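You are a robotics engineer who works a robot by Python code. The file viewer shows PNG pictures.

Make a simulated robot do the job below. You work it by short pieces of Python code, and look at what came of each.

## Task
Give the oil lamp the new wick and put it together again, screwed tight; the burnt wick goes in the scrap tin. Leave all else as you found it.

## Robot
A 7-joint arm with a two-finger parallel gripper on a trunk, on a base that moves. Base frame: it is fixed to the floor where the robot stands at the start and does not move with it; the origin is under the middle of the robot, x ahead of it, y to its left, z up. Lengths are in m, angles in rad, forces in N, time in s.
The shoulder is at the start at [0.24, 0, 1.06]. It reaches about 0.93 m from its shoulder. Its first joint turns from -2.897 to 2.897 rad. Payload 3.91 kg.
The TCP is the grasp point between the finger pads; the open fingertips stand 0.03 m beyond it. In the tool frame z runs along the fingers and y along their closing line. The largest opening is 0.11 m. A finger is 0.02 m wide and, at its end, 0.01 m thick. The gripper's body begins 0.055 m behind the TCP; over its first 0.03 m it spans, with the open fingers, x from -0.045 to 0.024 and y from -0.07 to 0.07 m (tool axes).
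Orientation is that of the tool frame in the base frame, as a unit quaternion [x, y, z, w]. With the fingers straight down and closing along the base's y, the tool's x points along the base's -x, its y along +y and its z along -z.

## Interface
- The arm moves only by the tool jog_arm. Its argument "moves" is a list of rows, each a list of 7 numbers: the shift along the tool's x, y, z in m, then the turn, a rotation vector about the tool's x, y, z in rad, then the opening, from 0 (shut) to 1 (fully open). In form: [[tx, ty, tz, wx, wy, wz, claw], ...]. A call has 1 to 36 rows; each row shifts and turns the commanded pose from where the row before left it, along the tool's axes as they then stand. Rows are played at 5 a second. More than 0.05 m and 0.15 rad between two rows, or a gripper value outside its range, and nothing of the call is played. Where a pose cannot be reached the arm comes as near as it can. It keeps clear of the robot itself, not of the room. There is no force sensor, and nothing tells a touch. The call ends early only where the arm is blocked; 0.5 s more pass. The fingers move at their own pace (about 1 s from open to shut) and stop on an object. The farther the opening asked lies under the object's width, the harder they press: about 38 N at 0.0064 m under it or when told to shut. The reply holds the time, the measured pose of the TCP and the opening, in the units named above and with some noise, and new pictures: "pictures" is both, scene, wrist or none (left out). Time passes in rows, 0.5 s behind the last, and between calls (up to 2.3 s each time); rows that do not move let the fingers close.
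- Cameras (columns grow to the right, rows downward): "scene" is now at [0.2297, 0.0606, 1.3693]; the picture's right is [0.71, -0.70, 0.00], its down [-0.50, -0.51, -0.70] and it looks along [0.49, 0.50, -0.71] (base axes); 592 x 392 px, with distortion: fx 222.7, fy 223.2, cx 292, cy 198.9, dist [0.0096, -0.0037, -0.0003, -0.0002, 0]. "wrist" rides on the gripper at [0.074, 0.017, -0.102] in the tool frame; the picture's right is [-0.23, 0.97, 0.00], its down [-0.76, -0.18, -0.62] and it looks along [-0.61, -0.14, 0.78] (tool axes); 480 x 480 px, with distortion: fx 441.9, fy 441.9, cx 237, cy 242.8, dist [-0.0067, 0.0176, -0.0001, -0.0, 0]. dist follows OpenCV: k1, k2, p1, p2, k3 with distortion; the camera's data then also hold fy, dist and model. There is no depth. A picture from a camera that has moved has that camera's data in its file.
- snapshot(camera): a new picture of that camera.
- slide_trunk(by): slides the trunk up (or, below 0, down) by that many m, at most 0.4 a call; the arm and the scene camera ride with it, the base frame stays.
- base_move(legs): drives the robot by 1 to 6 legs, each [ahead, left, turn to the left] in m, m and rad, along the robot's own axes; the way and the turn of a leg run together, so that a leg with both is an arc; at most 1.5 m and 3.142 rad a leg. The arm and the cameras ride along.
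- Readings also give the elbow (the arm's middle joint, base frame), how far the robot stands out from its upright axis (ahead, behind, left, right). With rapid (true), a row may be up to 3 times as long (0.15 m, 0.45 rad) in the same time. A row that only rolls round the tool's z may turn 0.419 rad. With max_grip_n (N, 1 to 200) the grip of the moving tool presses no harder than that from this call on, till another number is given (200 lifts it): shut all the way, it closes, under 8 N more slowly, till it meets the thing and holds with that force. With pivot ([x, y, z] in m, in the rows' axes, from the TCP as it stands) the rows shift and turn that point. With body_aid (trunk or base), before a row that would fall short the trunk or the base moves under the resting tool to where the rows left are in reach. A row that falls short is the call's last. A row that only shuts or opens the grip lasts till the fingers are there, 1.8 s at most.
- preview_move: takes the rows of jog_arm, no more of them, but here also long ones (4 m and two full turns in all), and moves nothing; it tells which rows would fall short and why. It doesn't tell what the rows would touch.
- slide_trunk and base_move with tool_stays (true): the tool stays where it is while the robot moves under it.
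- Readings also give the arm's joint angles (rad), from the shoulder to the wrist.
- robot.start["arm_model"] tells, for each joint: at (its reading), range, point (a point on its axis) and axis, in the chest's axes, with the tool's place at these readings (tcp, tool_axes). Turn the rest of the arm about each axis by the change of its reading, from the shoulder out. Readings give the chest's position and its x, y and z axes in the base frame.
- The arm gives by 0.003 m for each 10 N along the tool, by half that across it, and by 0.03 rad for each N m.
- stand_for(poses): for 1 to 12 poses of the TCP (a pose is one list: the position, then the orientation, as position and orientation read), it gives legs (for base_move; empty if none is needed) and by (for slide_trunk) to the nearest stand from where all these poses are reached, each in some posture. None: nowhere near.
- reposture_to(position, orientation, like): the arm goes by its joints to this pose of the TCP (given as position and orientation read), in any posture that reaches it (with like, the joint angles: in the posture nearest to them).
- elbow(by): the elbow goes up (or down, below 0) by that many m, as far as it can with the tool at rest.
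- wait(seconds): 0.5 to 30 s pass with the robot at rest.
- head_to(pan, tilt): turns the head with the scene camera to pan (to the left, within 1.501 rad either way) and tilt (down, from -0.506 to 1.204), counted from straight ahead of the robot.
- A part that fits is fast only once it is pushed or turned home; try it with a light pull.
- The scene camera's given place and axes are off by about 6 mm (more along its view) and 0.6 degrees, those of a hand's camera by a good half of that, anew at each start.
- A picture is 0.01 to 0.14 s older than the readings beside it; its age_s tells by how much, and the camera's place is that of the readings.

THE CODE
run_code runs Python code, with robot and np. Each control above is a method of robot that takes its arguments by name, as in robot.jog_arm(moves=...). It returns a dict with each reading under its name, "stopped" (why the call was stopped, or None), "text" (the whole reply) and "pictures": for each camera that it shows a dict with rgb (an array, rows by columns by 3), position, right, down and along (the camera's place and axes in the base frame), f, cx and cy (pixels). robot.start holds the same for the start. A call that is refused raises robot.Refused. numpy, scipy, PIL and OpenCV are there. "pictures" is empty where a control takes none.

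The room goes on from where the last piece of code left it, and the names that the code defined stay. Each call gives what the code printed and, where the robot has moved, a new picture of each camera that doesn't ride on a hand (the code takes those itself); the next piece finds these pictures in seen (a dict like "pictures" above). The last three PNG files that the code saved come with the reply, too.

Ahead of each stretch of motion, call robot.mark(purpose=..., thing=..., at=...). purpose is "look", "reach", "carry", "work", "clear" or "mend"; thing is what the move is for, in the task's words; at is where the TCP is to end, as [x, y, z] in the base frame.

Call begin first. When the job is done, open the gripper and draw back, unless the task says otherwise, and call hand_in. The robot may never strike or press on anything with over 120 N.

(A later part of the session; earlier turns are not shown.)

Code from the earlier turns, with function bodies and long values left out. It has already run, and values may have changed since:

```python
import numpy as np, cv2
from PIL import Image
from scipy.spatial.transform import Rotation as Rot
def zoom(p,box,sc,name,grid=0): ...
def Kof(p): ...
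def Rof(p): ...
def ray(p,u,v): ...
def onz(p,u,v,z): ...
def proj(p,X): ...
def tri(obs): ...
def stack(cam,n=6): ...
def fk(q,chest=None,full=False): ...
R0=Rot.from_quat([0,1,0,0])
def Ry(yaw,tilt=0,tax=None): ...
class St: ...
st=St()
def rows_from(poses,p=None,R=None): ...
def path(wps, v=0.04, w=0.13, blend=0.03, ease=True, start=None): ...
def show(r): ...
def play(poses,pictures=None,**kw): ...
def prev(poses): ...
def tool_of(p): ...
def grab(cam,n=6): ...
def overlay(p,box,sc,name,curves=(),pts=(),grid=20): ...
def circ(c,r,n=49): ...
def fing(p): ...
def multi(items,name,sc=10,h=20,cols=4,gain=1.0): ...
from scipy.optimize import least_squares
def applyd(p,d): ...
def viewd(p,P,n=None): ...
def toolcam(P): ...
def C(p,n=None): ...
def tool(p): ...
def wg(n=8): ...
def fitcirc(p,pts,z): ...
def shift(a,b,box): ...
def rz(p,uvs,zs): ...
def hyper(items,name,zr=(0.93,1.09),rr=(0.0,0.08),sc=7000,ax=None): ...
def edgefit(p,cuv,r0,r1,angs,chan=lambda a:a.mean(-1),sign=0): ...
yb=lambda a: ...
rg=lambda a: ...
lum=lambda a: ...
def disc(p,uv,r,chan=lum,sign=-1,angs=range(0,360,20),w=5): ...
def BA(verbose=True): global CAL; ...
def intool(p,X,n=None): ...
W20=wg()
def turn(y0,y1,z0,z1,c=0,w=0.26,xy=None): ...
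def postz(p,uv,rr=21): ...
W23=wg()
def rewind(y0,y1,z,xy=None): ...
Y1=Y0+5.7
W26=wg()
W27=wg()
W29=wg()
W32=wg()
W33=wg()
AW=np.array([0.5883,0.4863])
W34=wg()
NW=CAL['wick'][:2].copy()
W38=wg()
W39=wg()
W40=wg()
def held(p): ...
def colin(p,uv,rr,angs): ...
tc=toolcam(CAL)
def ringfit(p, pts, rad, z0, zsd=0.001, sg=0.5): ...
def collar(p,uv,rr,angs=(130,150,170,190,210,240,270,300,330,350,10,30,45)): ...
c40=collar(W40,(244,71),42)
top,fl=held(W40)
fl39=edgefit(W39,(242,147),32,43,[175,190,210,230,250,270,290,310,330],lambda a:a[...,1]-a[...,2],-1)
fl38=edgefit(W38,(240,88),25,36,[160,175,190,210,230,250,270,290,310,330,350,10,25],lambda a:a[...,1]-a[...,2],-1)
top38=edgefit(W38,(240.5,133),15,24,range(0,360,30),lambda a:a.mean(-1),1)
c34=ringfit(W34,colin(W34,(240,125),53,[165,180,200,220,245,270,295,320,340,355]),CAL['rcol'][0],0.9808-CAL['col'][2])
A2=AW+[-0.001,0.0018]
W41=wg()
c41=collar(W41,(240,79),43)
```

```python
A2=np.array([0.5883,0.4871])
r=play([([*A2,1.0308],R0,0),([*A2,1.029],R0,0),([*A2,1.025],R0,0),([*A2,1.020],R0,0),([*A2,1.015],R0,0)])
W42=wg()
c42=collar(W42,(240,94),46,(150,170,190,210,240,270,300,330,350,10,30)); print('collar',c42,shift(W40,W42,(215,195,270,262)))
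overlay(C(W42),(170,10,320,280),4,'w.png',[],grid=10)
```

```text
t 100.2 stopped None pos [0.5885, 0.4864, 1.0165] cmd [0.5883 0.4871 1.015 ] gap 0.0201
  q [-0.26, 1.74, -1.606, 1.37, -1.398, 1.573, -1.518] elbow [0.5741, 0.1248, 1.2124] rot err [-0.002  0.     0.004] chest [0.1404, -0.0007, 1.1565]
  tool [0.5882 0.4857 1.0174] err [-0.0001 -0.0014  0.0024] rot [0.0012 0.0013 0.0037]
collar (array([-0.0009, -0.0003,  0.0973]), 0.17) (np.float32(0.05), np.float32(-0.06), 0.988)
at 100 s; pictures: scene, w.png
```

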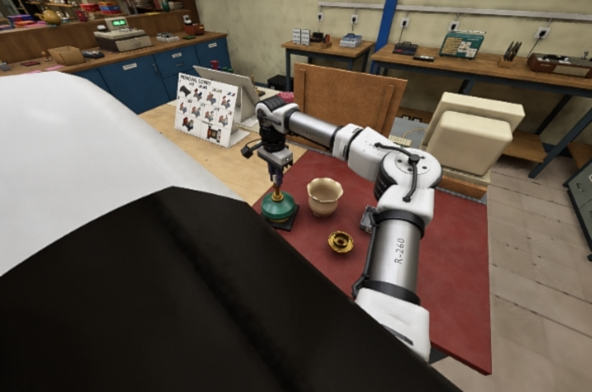

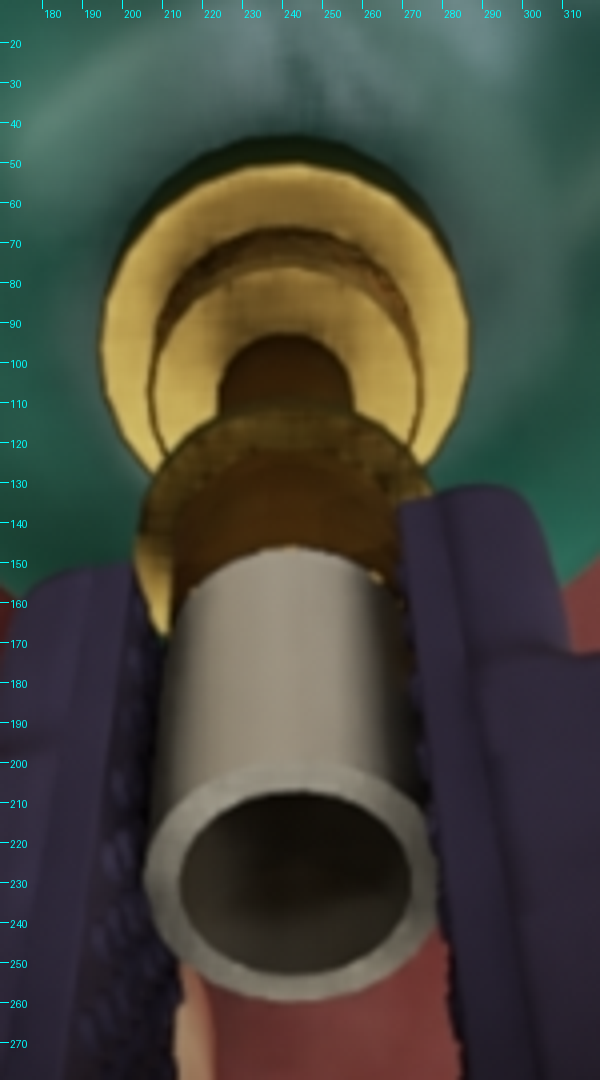

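```python
A2=np.array([0.5884,0.4869])
ps=path([([*A2,0.986],R0,0)],v=0.012); ps+=path([([*A2,0.9765],R0,0)],v=0.004,ease=False,start=ps[-1])
r=play(ps)
W43=wg()
c43=ringfit(W43,colin(W43,(240,125),53,[165,180,200,220,245,270,295,320,340,355]),CAL['rcol'][0],W43['tp'][2]-CAL['col'][2]); print('collar',c43,shift(W40,W43,(215,195,270,262)))
im=np.concatenate([W34['rgb'][50:280,170:320],W43['rgb'][50:280,170:320]],1); Image.fromarray(im).resize((1200,920),Image.BICUBIC).save('w.png')
```

```text
t 101.9 stopped None pos [0.589, 0.4865, 0.9818] cmd [0.5884 0.4869 0.9765] gap 0.0201
  q [-0.26, 1.695, -1.642, 1.379, -1.436, 1.525, -1.511] elbow [0.5755, 0.1259, 1.1993] rot err [0.    0.    0.002] chest [0.1392, -0.0006, 1.1566]
  tool [0.5887 0.4858 0.9817] err [ 0.0003 -0.0011  0.0052] rot [-0.0008  0.0022  0.0016]
collar (array([-0.001 , -0.0004,  0.0625]), 0.15) (np.float32(0.35), np.float32(-0.41), 0.422)
at 102 s; pictures: scene, w.png
```

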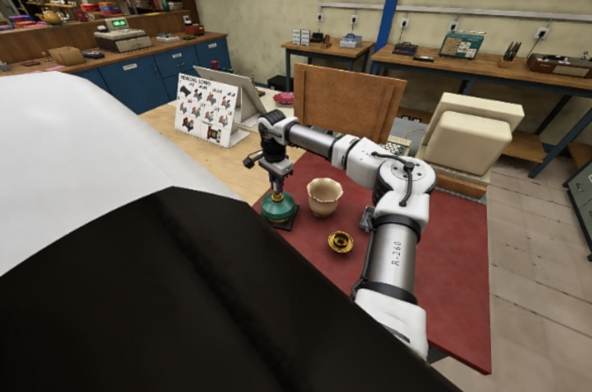

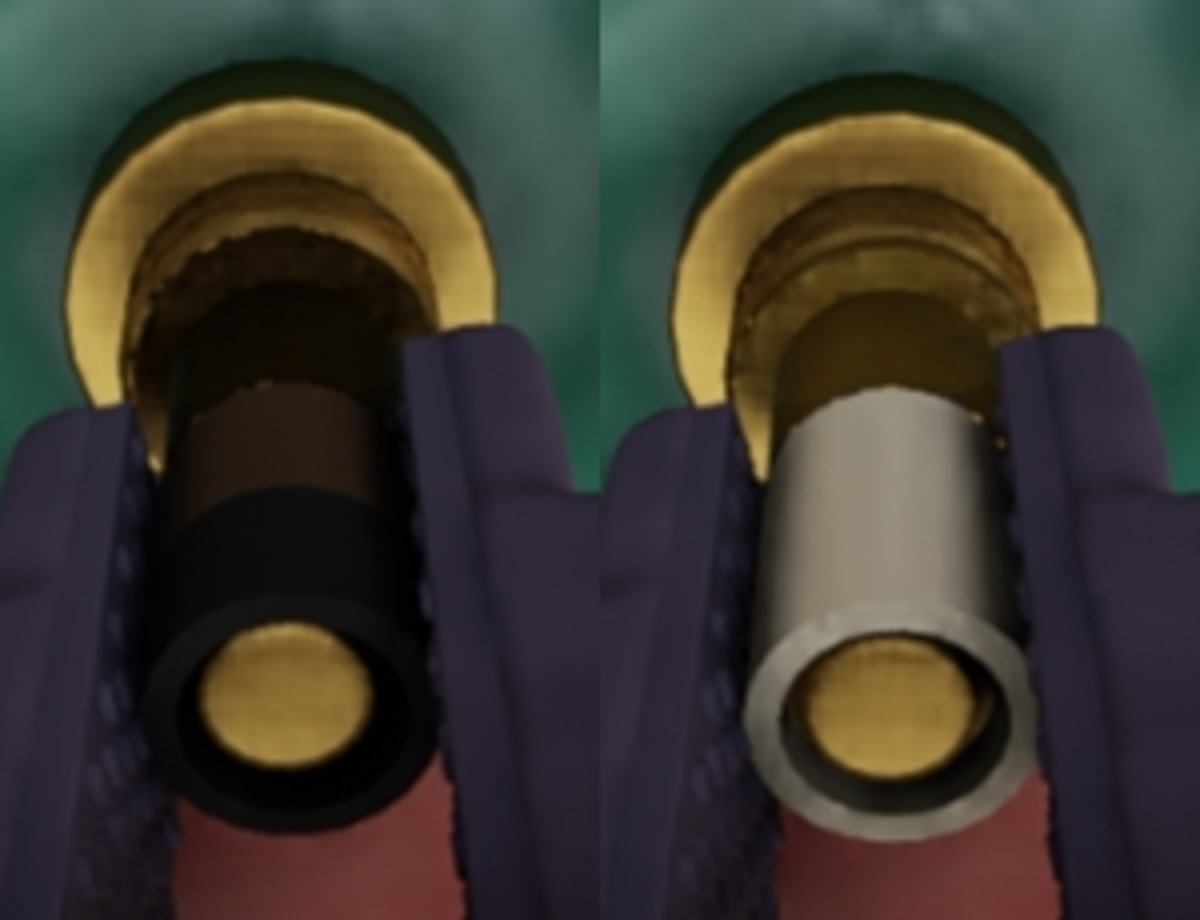

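```python
robot.mark(purpose='clear',thing='new wick',at=[0.589,0.486,1.04])
A3=A2+[0.0005,-0.0004]
p=np.array([*A3,0.980])
r=play([(p,R0,0),(p,R0,0.1),(p,R0,0.38),(p,R0,0.38),(p,R0,0.38)]+path([([*A3,1.04],R0,0.45)],v=0.025,start=(p,R0,0.38)))
W44=wg()
im=np.concatenate([W33['rgb'][15:165,190:295],W44['rgb'][15:165,190:295]],1); Image.fromarray(im).resize((1260,900),Image.BICUBIC).save('w.png')
for p in (W33,W44):
    c=ringfit(p,colin(p,(241,73),42,[130,150,170,190,210,240,270,300,330,350,10,30,45]),CAL['rcol'][0],p['tp'][2]-CAL['col'][2]); print('collar',c)
```

```text
t 104.5 stopped None pos [0.5914, 0.4854, 1.0419] cmd [0.5889 0.4865 1.04  ] gap 0.049
  q [-0.264, 1.772, -1.581, 1.347, -1.374, 1.606, -1.531] elbow [0.5704, 0.1217, 1.2264] rot err [0.    0.    0.002] chest [0.1404, 0.0002, 1.1566]
  tool [0.591  0.4856 1.0421] err [ 0.0021 -0.0009  0.0021] rot [0.0004 0.0009 0.0017]
collar (array([0.0017, 0.0016, 0.1209]), 0.12)
collar (array([ 0.0009, -0.0006,  0.1228]), 0.19)
at 105 s; pictures: scene, w.png
```

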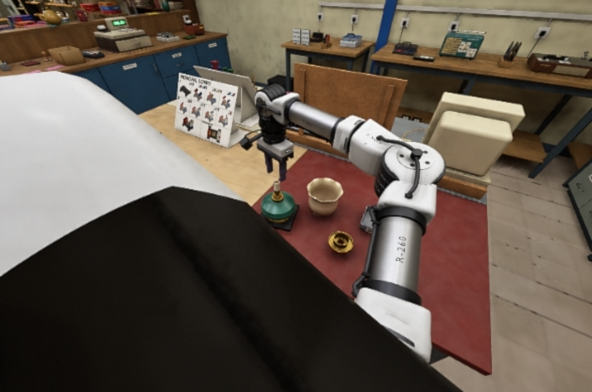

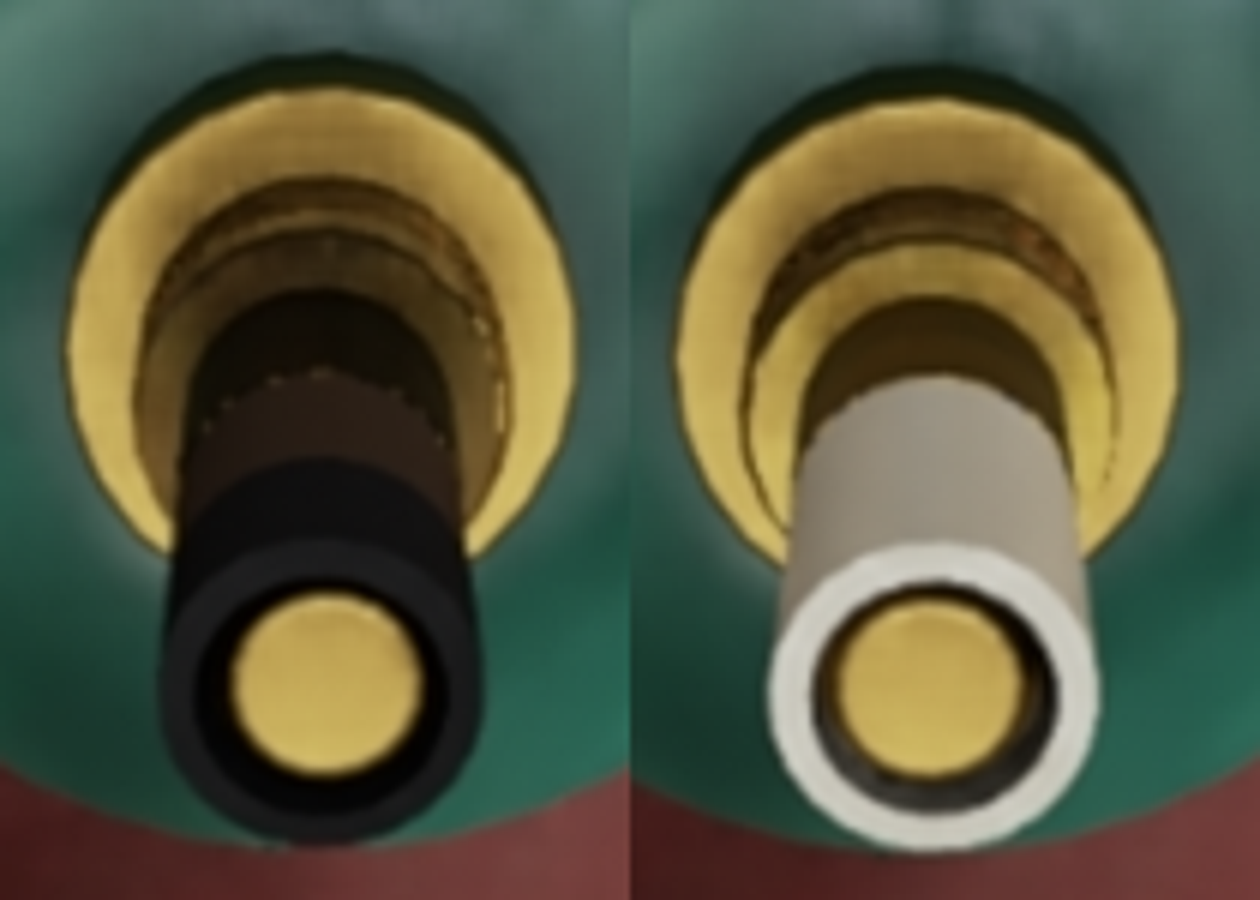

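```python
g=edgefit(W32,(243,104),88,102,range(0,360,30),lambda a:a[...,1]-a[...,2],-1)
for z in (0.860,0.862,0.864): print(z,fitcirc(C(W32),g,z))
BP=fitcirc(C(W32),g,0.862)[0]; BP=(BP+np.array([0.630,0.2358]))/2; print(BP)
YG=0.7
robot.mark(purpose='reach',thing='lamp burner',at=[*BP.round(3).tolist(),0.868])
ps=path([([0.60,0.39,1.04],Ry(0.25),0.7),([*BP,0.97],Ry(YG),0.92),([*BP,0.925],Ry(YG),0.92)],v=0.04,blend=0.03)
prev(ps)
r=play(ps)
W45=wg()
g=edgefit(W45,(243,116),92,110,range(0,360,30),lambda a:a[...,1]-a[...,2],-1)
b45=ringfit(W45,g,0.0394,W45['tp'][2]-0.862); print(b45)
overlay(C(W45),(100,0,380,280),3,'w.png',[circ([*BP,0.862],0.0394)])
```

```text
0.86 (array([0.63107806, 0.23388345]), np.float64(0.04003538539944335))
0.862 (array([0.63077131, 0.23466114]), np.float64(0.039583710061143675))
0.864 (array([0.63046456, 0.23543882]), np.float64(0.0391320347228485))
[0.63038565 0.23523057]
every row is in reach
t 106.9 stopped None pos [0.6318, 0.2345, 0.9257] cmd [0.6304 0.2352 0.925 ] gap 0.1006
  q [0.442, 1.59, -1.656, 1.963, -1.585, 1.485, -2.327] elbow [0.5772, -0.1212, 1.1601] rot err [-0.0007  0.0019  0.0068] chest [0.1397, 0.0008, 1.1581]
  tool [0.6324 0.233  0.9257] err [ 0.002  -0.0022  0.0007] rot [0.0006 0.0036 0.0068]
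(array([0.0005, 0.0018, 0.0624]), 0.3)
at 107 s; pictures: scene, w.png
```

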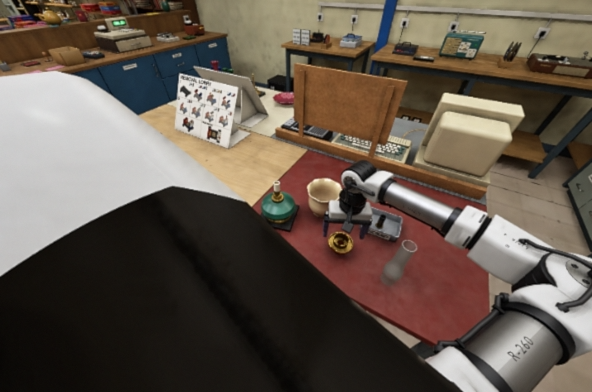

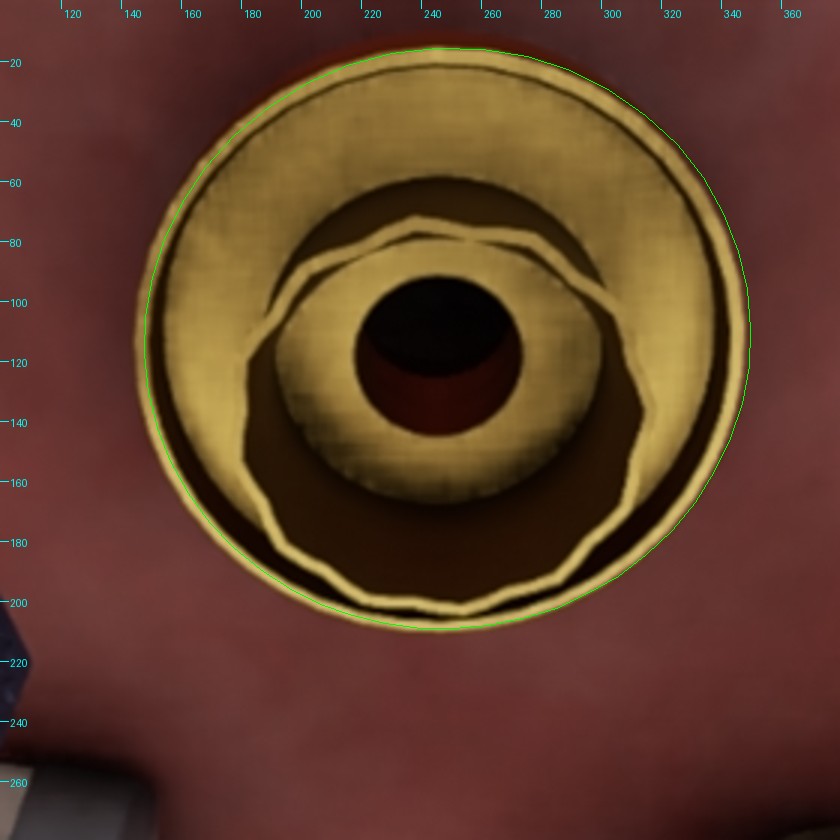

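```python
RG=Ry(YG)
BP2=BP+0.6*RG.apply([0.0005,0.0018,0])[:2]
p=np.array([*BP2,0.8675])
r=play(path([(p,RG,0.82)],v=0.02))
W46=wg()
def rimfit(p,z0,uv=(243,195)):
    pts=edgefit(p,uv,125,148,[0,10,170,180,190,350],lambda a:a[...,1]-a[...,2],-1)
    hole=edgefit(p,(243,199),28,44,[0,20,45,70,90,110,135,160,180,200,340],lambda a:a[...,0]+a[...,1]*2-a[...,2],1)
    return ringfit(p,hole,0.011,z0+0.004),hole,pts
h=rimfit(W46,0.0064); print(h[0])
overlay(C(W46),(80,40,400,330),3,'w.png',[circ([*BP,0.862],0.0394)])
h29=rimfit(W29,0.0064); print(h29[0])
```

```text
t 108.3 stopped None pos [0.629, 0.2343, 0.8692] cmd [0.6295 0.2359 0.8675] gap 0.0899
  q [0.429, 1.524, -1.761, 1.95, -1.682, 1.414, -2.309] elbow [0.5822, -0.119, 1.1346] rot err [-0.0014  0.0038  0.0004] chest [0.1397, 0.0008, 1.1581]
  tool [0.6282 0.2353 0.8674] err [-0.0013 -0.0006 -0.0001] rot [-0.0005  0.0041  0.0004]
(array([ 0.0001, -0.001 ,  0.0091]), 0.26)
(array([0.0013, 0.0005, 0.0085]), 0.34)
at 108 s; pictures: scene, w.png
```

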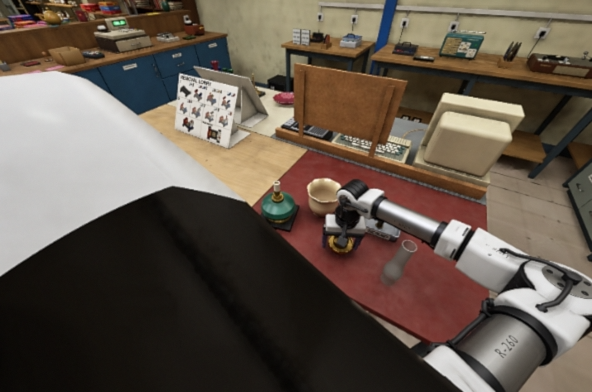

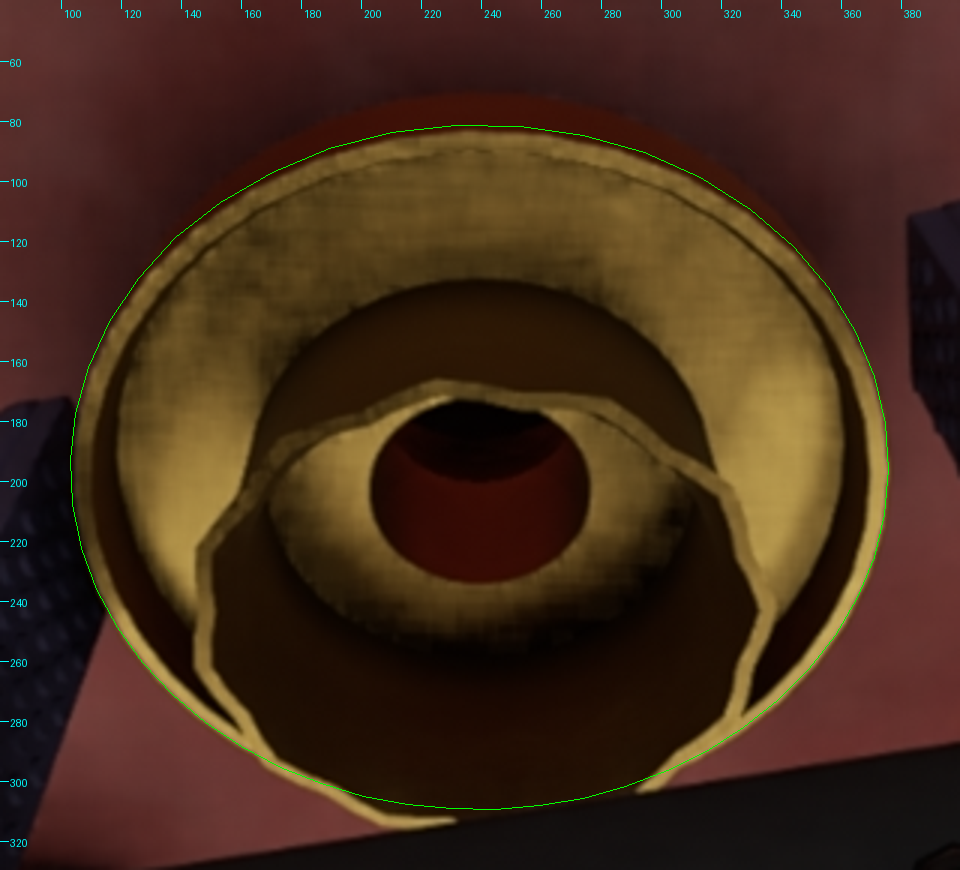

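```python
print(ringfit(W46,[(105.5,196),(374.7,194),(238,82.5),(150,283),(336,274),(170,100),(310,100)],0.0394,0.0058,0.002))
print(ringfit(W29,[(107.3,194),(380.3,190),(243,77)],0.0394,0.0058,0.002))
BP3=BP2+RG.apply([-0.0005,-0.0008,0])[:2]
p=np.array([*BP3,0.8675])
r=play([(p,RG,0.75),(p,RG,0.0),(p,RG,0.0),(p,RG,0.0)],max_grip_n=200)
W47=wg(); print(rimfit(W47,0.0064)[0])
robot.mark(purpose='carry',thing='lamp burner',at=[0.589,0.486,0.974])
AB=np.array([0.5893,0.4858])
ps=path([([*BP3,0.95],Ry(0.8),0),([0.60,0.39,1.058],Ry(1.15),0),([*AB,1.058],Ry(Y1),0)],v=0.04,blend=0.03)
ps+=path([([*AB,1.042],Ry(Y1),0)],v=0.012,start=ps[-1])
r=play(ps)
W48=wg(); S48=grab('scene',6); print(rimfit(W48,0.0064)[0])
overlay(C(W48),(80,0,400,330),3,'w.png',[circ(CAL['col'],CAL['rcol'][0])])
overlay(C(S48),(250,140,305,230),10,'s.png',[],grid=5)
```

```text
(array([-0.0024, -0.0017,  0.0061]), 1.02)
(array([-0.0012, -0.0001,  0.006 ]), 0.0)
t 109.4 stopped None pos [0.6303, 0.2359, 0.8693] cmd [0.6304 0.2356 0.8675] gap 0.0778
  q [0.428, 1.524, -1.761, 1.944, -1.681, 1.414, -2.311] elbow [0.5793, -0.1179, 1.1364] rot err [-0.0014  0.0038  0.0004] chest [0.1397, 0.0008, 1.1581]
  tool [0.6288 0.2358 0.8687] err [-0.0015  0.0002  0.0012] rot [0.0007 0.0056 0.0002]
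(array([0.0009, 0.0005, 0.0087]), 0.29)
t 112.6 stopped None pos [0.5884, 0.4856, 1.0421] cmd [0.5893 0.4858 1.042 ] gap 0.0778
  q [-0.262, 1.726, -1.525, 1.36, -1.429, 1.646, -2.861] elbow [0.5767, 0.1255, 1.2149] rot err [ 0.0012 -0.0016 -0.0002] chest [0.1397, -0.0007, 1.1567]
  tool [0.5892 0.4866 1.0429] err [-0.0001  0.0008  0.0009] rot [-0.0005 -0.0015  0.0001]
(array([0.0011, 0.0005, 0.0085]), 0.23)
at 113 s; pictures: scene, w.png, s.png
```

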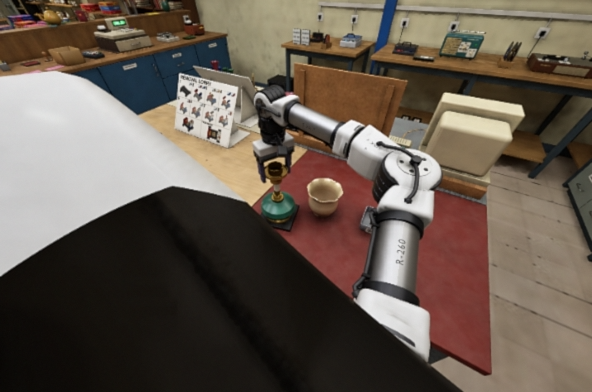

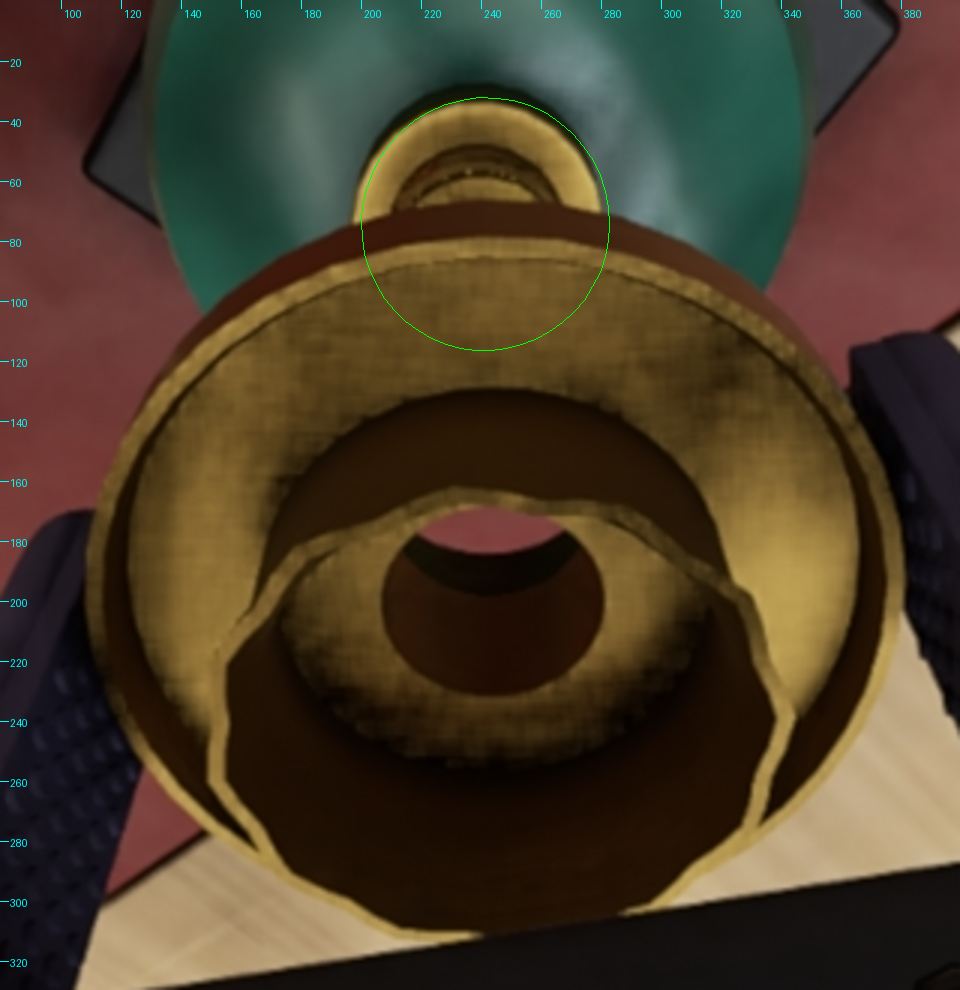

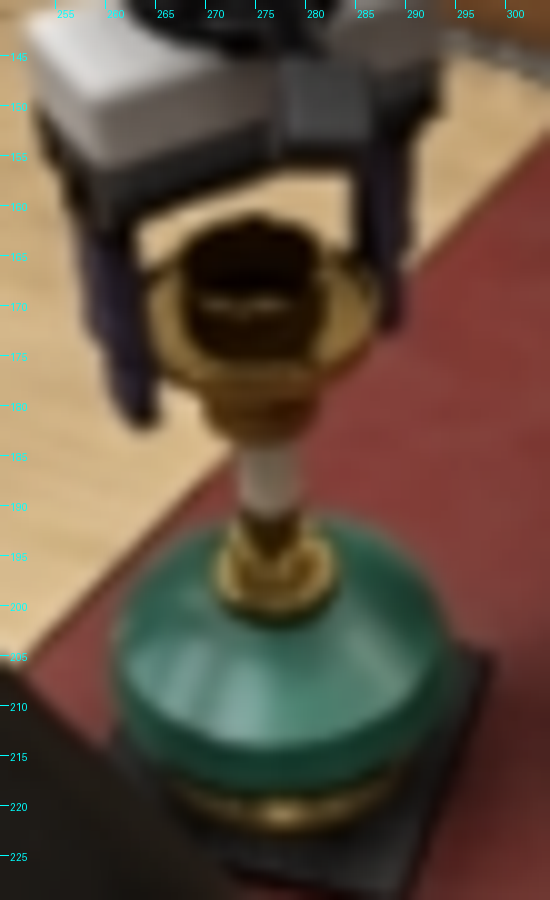

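```python
c48=collar(W48,(239,74),41,(185,200,220,240,260,280,300,320,340)); print(c48)
gr=lambda a:a[...,1]-a[...,0]
def fontedge(p,uv,r0,r1,angs): return edgefit(p,uv,r0,r1,angs,gr,-1)
f48=fontedge(W48,(240,40),100,120,[150,160,170,-10,0,10,20,30]); print(np.round(f48,1))
multi([(W48,107.5,55),(W48,379,8.5),(W23,77,92),(W23,415.5,36),(W26,80,93),(W26,414.5,38)],'m.png',h=14)
print(proj(C(W48),[CAL['p1'],CAL['p2'],CAL['p3'],CAL['p1']+CAL['p3']-CAL['p2']]))
```

```text
(array([-1.000e-04, -1.000e-03,  1.236e-01]), 0.12)
[[142.8  96.1]
 [135.3  78.1]
 [131.3  59.2]
 [344.8  21.5]
 [346.8  40. ]
 [347.7  59. ]
 [342.8  77.4]
 [335.3  95. ]]
[[ 213.54215726 -146.42663423]
 [ 380.05593726    6.76262015]
 [ 258.85447471  154.11372119]
 [ 110.12120043   57.47451217]]
at 113 s; pictures: m.png
```

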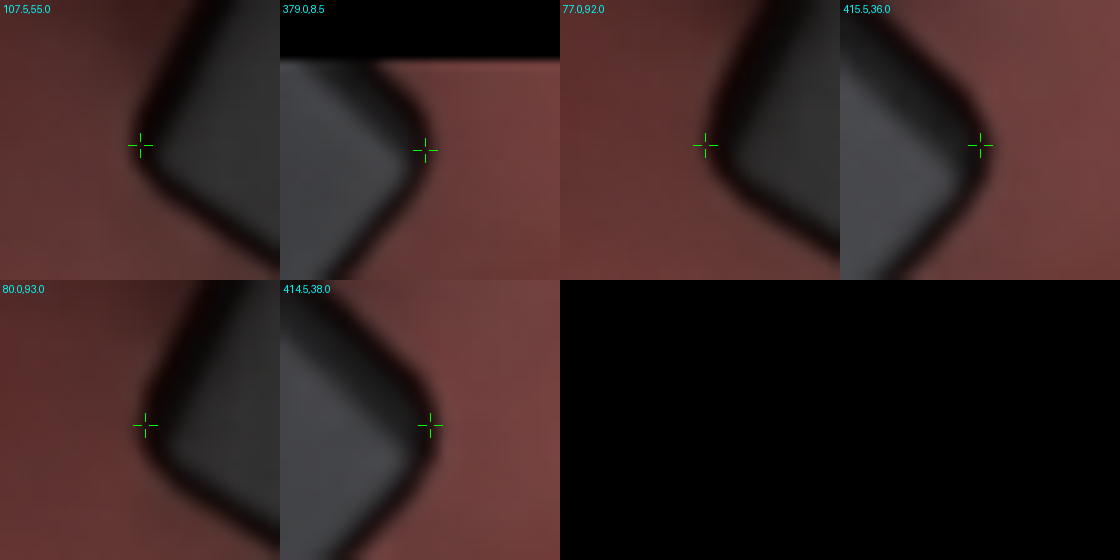

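```python
RB=Ry(Y1)
def platemid(p,a,b):
    z=(p['tp'][2]+p.get('rz',p['tp'][2]))/2-0.8309
    A,B=onz(tc,*a,z),onz(tc,*b,z); return ((A+B)/2).round(4),round(float(np.linalg.norm(A-B)),4)
def track(p0,uv,p1,guess,h=9,m=14):
    A=cv2.cvtColor(p0['rgb'],cv2.COLOR_RGB2GRAY).astype(np.float32); B=cv2.cvtColor(p1['rgb'],cv2.COLOR_RGB2GRAY).astype(np.float32)
    A=p0['rgb'][...,0].astype(np.float32); B=p1['rgb'][...,0].astype(np.float32)
    T=cv2.getRectSubPix(A,(2*h+1,2*h+1),tuple(map(float,uv))); S=cv2.getRectSubPix(B,(2*(h+m)+1,2*(h+m)+1),tuple(map(float,guess)))
    res=cv2.matchTemplate(S,T,cv2.TM_CCOEFF_NORMED); _,mx,_,(x,y)=cv2.minMaxLoc(res)
    sub=lambda f,i:0 if i in(0,len(f)-1) else 0.5*(f[i-1]-f[i+1])/(f[i-1]-2*f[i]+f[i+1])
    return (float(guess[0]+x-m+sub(res[y],x)),float(guess[1]+y-m+sub(res[:,x],y))),round(mx,2)
ca,cb=(108.5,56),(378,9.5)
print('ref',platemid(W48,ca,cb))
AB2=AB+RB.apply([0,-0.0007,0])[:2]
r=play(path([([*AB2,1.019],RB,0)],v=0.008))
W49=wg()
pa,pb=proj(C(W49),[CAL['p1']+CAL['p3']-CAL['p2'],CAL['p2']])
ta,tb=track(W48,ca,W49,pa),track(W48,cb,W49,pb); print(ta,tb,platemid(W49,ta[0],tb[0]))
print(rimfit(W49,0.0064)[0])
zoom(W49,(80,0,400,330),3,'w.png',20)
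```

```text
ref (array([-2.00e-04, -6.00e-04,  2.12e-01]), 0.1792)
t 114.0 stopped None pos [0.5893, 0.487, 1.0203] cmd [0.59   0.4856 1.019 ] gap 0.0778
  q [-0.258, 1.698, -1.548, 1.37, -1.452, 1.616, -2.859] elbow [0.5761, 0.1273, 1.2056] rot err [-0.0003 -0.0028 -0.0002] chest [0.1396, -0.0008, 1.1567]
  tool [0.5893 0.4857 1.0211] err [-0.0007  0.      0.0021] rot [ 0.0005 -0.0037 -0.0003]
((101.90132022929478, 65.20508789096226), 1.0) ((389.3894576297755, 16.23498555945895), 1.0) (array([0.    , 0.0005, 0.1902]), 0.1796)
(array([0.001 , 0.0005, 0.0086]), 0.22)
at 114 s; pictures: scene, w.png
```

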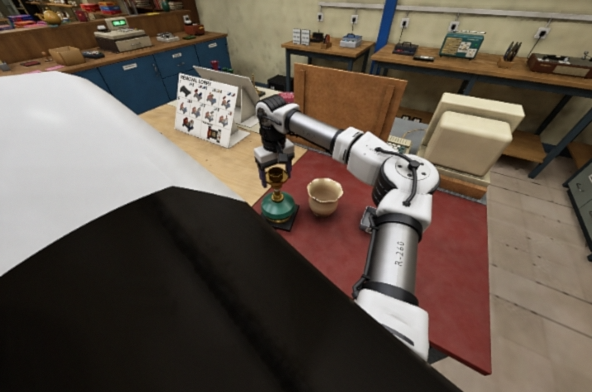

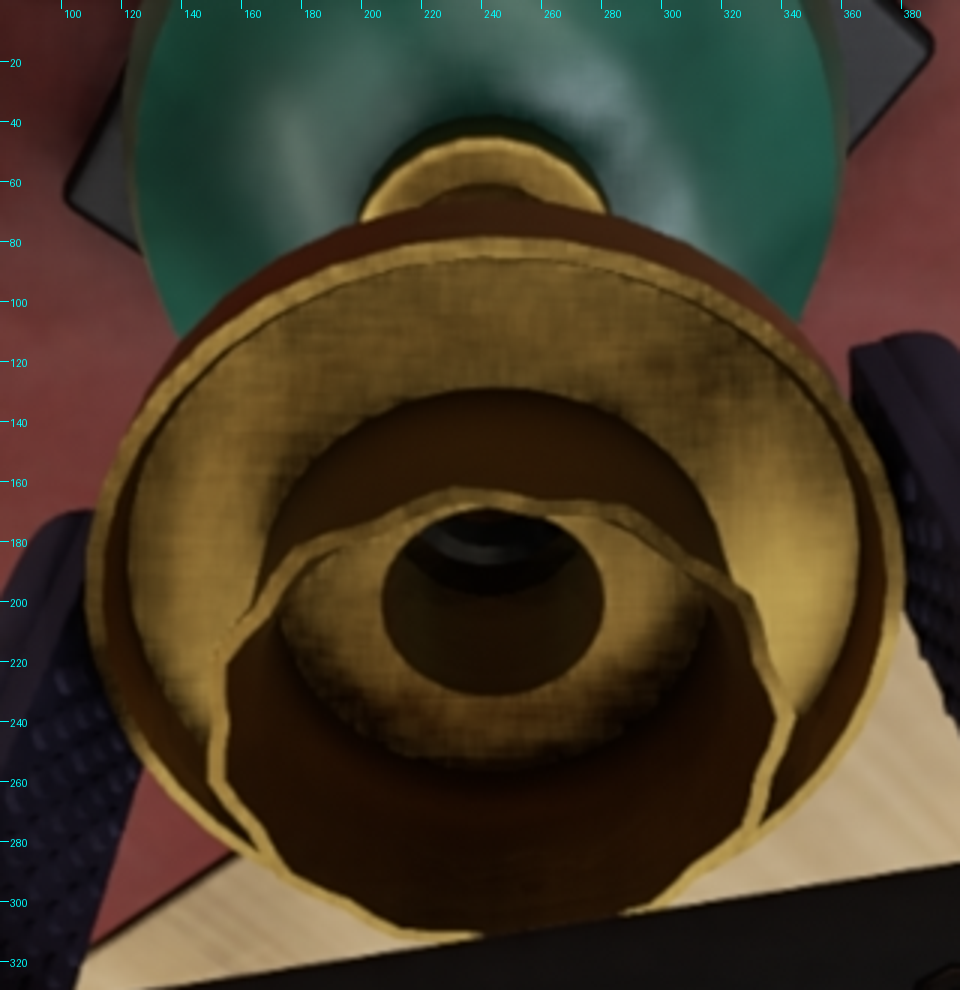

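```python
r=play(path([([*AB2,1.003],RB,0)],v=0.005))
W50=wg()
print(rimfit(W50,0.0064)[0])
zoom(W50,(160,130,330,270),5,'w.png',10)
```

```text
t 115.3 stopped None pos [0.5896, 0.4874, 1.0041] cmd [0.59   0.4856 1.003 ] gap 0.0778
  q [-0.257, 1.677, -1.566, 1.377, -1.47, 1.595, -2.855] elbow [0.5773, 0.1246, 1.1948] rot err [ 0.0012 -0.0016 -0.0002] chest [0.1396, -0.0008, 1.1567]
  tool [0.59   0.4864 1.0045] err [0.     0.0007 0.0015] rot [ 0.0018 -0.0033 -0.0011]
(array([0.0009, 0.0005, 0.0088]), 0.26)
at 115 s; pictures: scene, w.png
```

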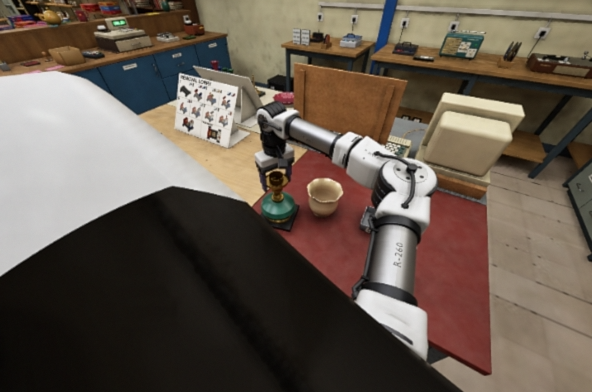

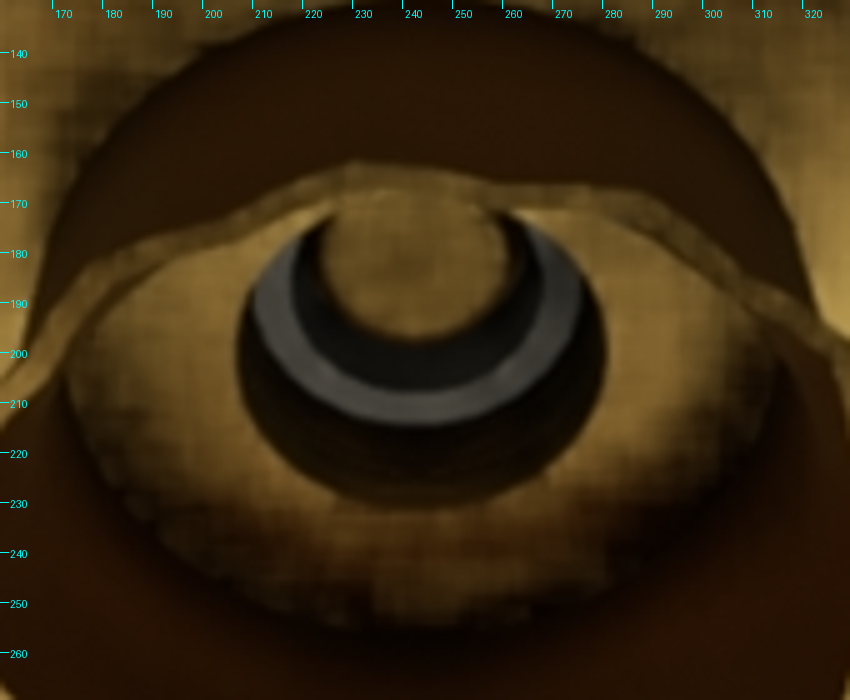

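```python
ps=path([([*AB2,0.980],RB,0)],v=0.009); ps+=path([([*AB2,0.9705],RB,0)],v=0.004,ease=False,start=ps[-1])
r=play(ps)
W51=wg()
def postv(p,uv=(243,243)):
    e=np.array(edgefit(p,uv,13,27,range(0,360,15),lambda a:a[...,0]-a[...,2],-1),np.float32)
    for _ in range(2):
        (cx,cy),(a,b),t=cv2.fitEllipse(e); 
        e=np.array(edgefit(p,(cx,cy),15,26,range(0,360,15),lambda a:a[...,0]-a[...,2],-1),np.float32)
    (cx,cy),(a,b),t=cv2.fitEllipse(e); return round(cx,1),round(cy,1),round(a,1),round(b,1)
def holev(p):
    e=np.array(edgefit(p,(243,199),28,44,[0,-15,-30,165,180,195,210],lambda a:a[...,0]-a[...,2],1)); return e
print('now',postv(W51),'W27',postv(W27),'W20',postv(W20,(243,250)))
print(rimfit(W51,0.0064)[0])
zoom(W51,(80,40,400,330),3,'w.png',20)
```

```text
t 117.0 stopped None pos [0.5909, 0.4862, 0.9828] cmd [0.59   0.4856 0.9705] gap 0.0778
  q [-0.255, 1.646, -1.588, 1.379, -1.494, 1.562, -2.859] elbow [0.5788, 0.1212, 1.1829] rot err [ 0.0069 -0.0022 -0.0002] chest [0.1377, -0.001, 1.1576]
  tool [0.5909 0.4859 0.9823] err [0.001  0.0002 0.0118] rot [ 0.0049 -0.0001 -0.0005]
now (240.7, 237.0, 43.1, 47.9) W27 (244.0, 244.1, 36.3, 45.1) W20 (242.8, 250.6, 37.4, 46.9)
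(array([0.0018, 0.0012, 0.0064]), 2.58)
at 117 s; pictures: scene, w.png
```

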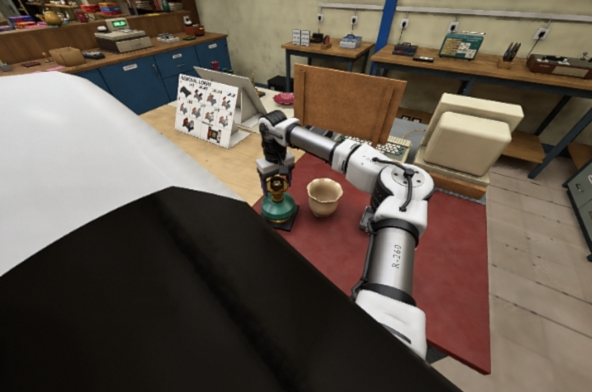

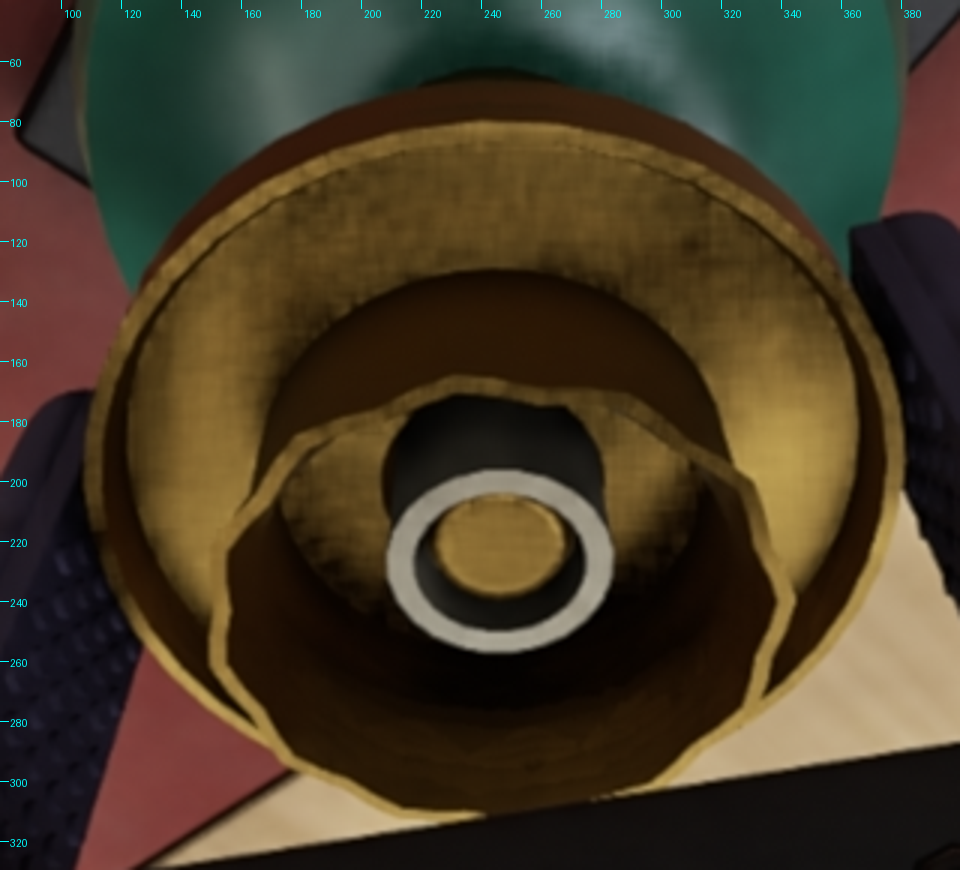

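```python
def postxy(p,uv,z,rr=20):
    e=edgefit(p,uv,rr-6,rr+4,range(0,360,20),lambda a:a[...,0]-a[...,2],-1)
    return ringfit(p,e,0.006,z,0.0005)
def wicktop(p,uv,z):
    e=edgefit(p,uv,27,42,range(0,360,20),lambda a:a[...,2],-1)
    return ringfit(p,e,0.0102,z,0.0005)
print('post',postxy(W51,(246,221),0.9825-0.982),'wick',wicktop(W51,(246,226),0.9825-0.9837))
print('W27 post',postxy(W27,(244,244),0.9742-0.982))
zoom(W51,(190,160,300,270),8,'w.png',10)
```

```text
post (array([-0.0004,  0.0008,  0.0005]), 0.41) wick (array([ 0.0004,  0.0009, -0.0037]), 0.2)
W27 post (array([-0.0007, -0.    , -0.0093]), 0.48)
at 117 s; pictures: w.png
```

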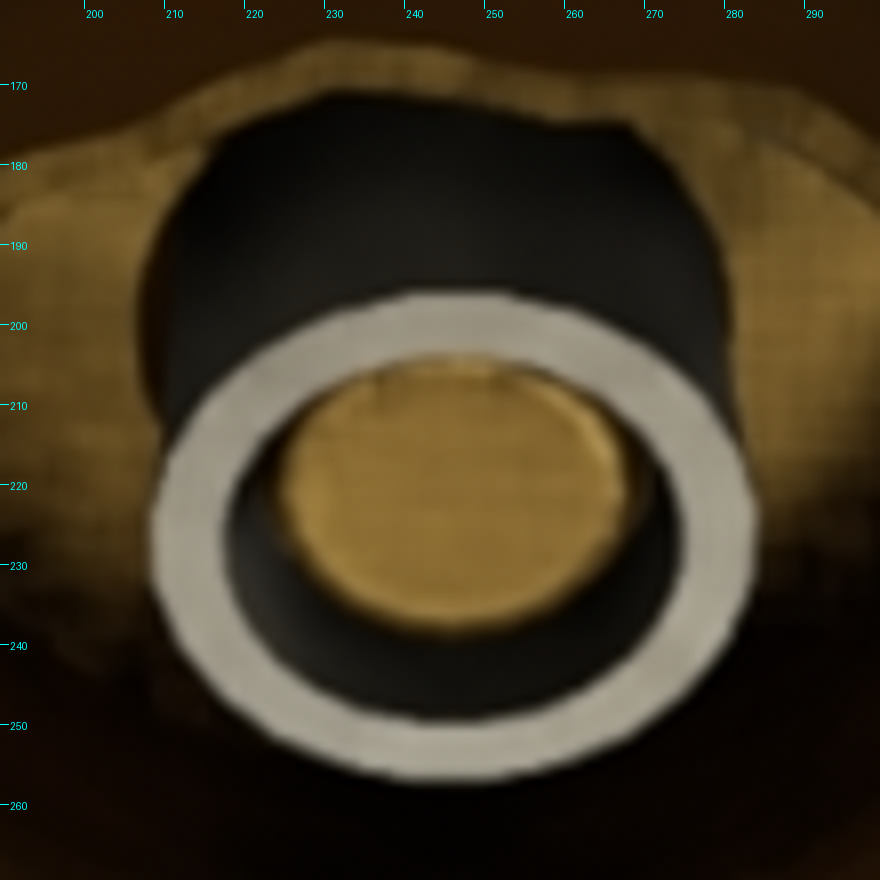

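```python
robot.mark(purpose='mend',thing='lamp burner',at=[0.589,0.486,0.974])
AB3=AB2+RB.apply([0.0002,0.0007,0])[:2]
r=play([([*AB2,0.977],RB,0),([*AB2,0.982],RB,0),([*AB3,0.9825],RB,0)])
W52=wg()
z=(W52['tp'][2]+r['position'][2])/2
print('post',postxy(W52,(244,218),z-0.982),'wick',wicktop(W52,(244,223),z-0.9837))
zoom(W52,(190,160,300,270),8,'w.png',10)
pa,pb=proj(C(W52),[CAL['p1']+CAL['p3']-CAL['p2'],CAL['p2']])
ta,tb=track(W48,ca,W52,pa),track(W48,cb,W52,pb); print(ta,tb,platemid(W52,ta[0],tb[0]))
for W in (W23,W26,W51):
    pa,pb=proj(C(W),[CAL['p1']+CAL['p3']-CAL['p2'],CAL['p2']])
    ta,tb=track(W48,ca,W,pa),track(W48,cb,W,pb); print(platemid(W,ta[0],tb[0]))
```

```text
t 118.1 stopped None pos [0.5893, 0.4859, 0.9827] cmd [0.5893 0.4856 0.9825] gap 0.0778
  q [-0.255, 1.653, -1.588, 1.386, -1.491, 1.567, -2.852] elbow [0.577, 0.1258, 1.1835] rot err [ 0.0013 -0.0016 -0.0018] chest [0.1399, 0.0006, 1.1574]
  tool [0.5881 0.4858 0.9833] err [-0.0012  0.0002  0.0008] rot [ 0.0004 -0.0012 -0.0007]
post (array([-0.0002, -0.0002,  0.0012]), 0.27) wick (array([ 0.0007,  0.0001, -0.0032]), 0.19)
((85.81486278424583, 84.92317585238357), 0.99) ((408.5791819634861, 31.034559233106847), 0.99) (array([0.0005, 0.0006, 0.1524]), 0.1796)
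(array([-1.000e-04, -0.000e+00,  1.413e-01]), 0.1804)
(array([-0.0012,  0.    ,  0.1417]), 0.1794)
(array([0.0011, 0.0012, 0.1514]), 0.1792)
at 118 s; pictures: scene, w.png
```

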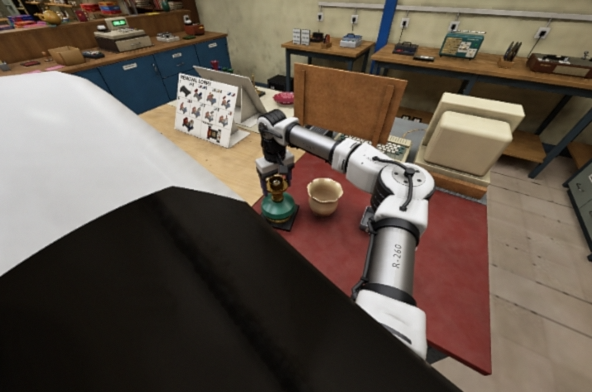

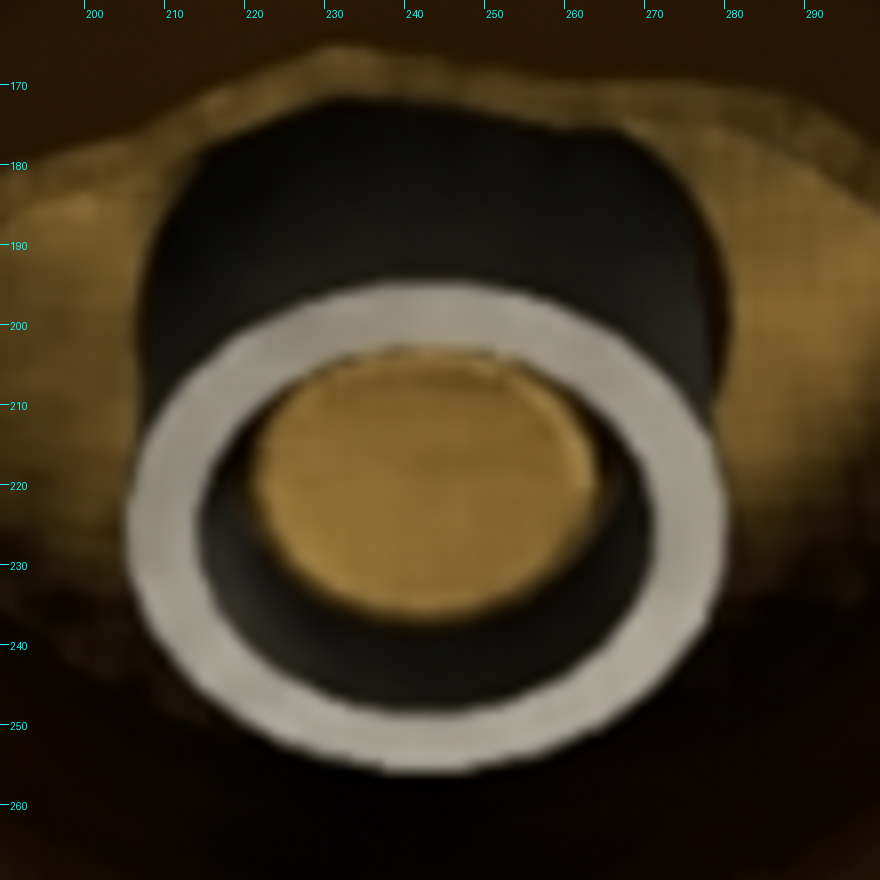

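```python
from scipy.ndimage import gaussian_filter1d
def coledge(p,u,v,sign,w=4,ch=1):
    g=p['rgb'][:,u-3:u+4,ch].astype(float).mean(1); d=np.gradient(gaussian_filter1d(g,0.7))*sign
    i=int(v-w+np.argmax(d[int(v-w):int(v+w)+1])); return round(i+0.5*(d[i-1]-d[i+1])/(d[i-1]-2*d[i]+d[i+1]),2)
for n,W in [('47',W47),('48',W48),('49',W49),('50',W50),('51',W51),('52',W52),('29',W29)]:
    print(n,'wall',coledge(W,243,67,-1),'rim',coledge(W,243,79,1),'crownbase',coledge(W,243,129,-1),'crown',coledge(W,232,164,1),'far',coledge(W,222,309,1),coledge(W,200,303,1),'farrim',coledge(W,140,262,-1,w=8))
im=np.concatenate([W49['rgb'][50:330,100:390],W52['rgb'][50:330,100:390]],1); Image.fromarray(im).resize((1450,700),Image.BICUBIC).save('w.png')
pts={'wall':[.0394,0.009,0.0145],'rim':[.0394,.009,.0064],'crownbase':[.0245,.005,.0095],'crown':[.0245,0.003,-.014],'far':[-.0235,-.009,-.014]}
for k,X in pts.items():
    X=np.array(X); c=np.array([0,0,.009]); v0=proj(tc,X)[0]
    print(k,v0.round(1),'dz-1mm',(proj(tc,X+[0,0,-.001])[0]-v0)[1].round(2),'dx+1mm',(proj(tc,X+[.001,0,0])[0]-v0)[1].round(2),'rot 1deg',(proj(tc,c+Rot.from_euler('y',1,degrees=True).apply(X-c))[0]-v0)[1].round(2))
```

```text
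47 wall 66.14 rim 78.5 crownbase 128.71 crown 167.03 far 309.98 301.75 farrim 269.16
48 wall 65.96 rim 78.66 crownbase 128.69 crown 162.05 far 309.99 301.92 farrim 268.83
49 wall 66.81 rim 78.64 crownbase 128.67 crown 162.07 far 309.97 301.98 farrim 268.7
50 wall 65.85 rim 78.78 crownbase 128.72 crown 162.13 far 309.98 302.05 farrim 268.63
51 wall 60.41 rim 79.99 crownbase 129.04 crown 164.75 far 309.87 301.94 farrim 268.15
52 wall 61.72 rim 80.34 crownbase 129.1 crown 165.39 far 309.68 301.84 farrim 268.26
29 wall 71.72 rim 77.72 crownbase 127.79 crown 164.09 far 311.12 302.24 farrim 268.74
wall [243.4  57. ] dz-1mm 1.18 dx+1mm -4.09 rot 1deg 0.44
rim [243.7  67.1] dz-1mm 1.33 dx+1mm -4.28 rot 1deg 1.13
crownbase [241.  123.7] dz-1mm 1.58 dx+1mm -3.54 rot 1deg 0.65
crown [232.9 169.2] dz-1mm 2.23 dx+1mm -3.91 rot 1deg 2.52
far [231.  319.5] dz-1mm 2.61 dx+1mm -2.26 rot 1deg -0.18
at 118 s; pictures: w.png
```

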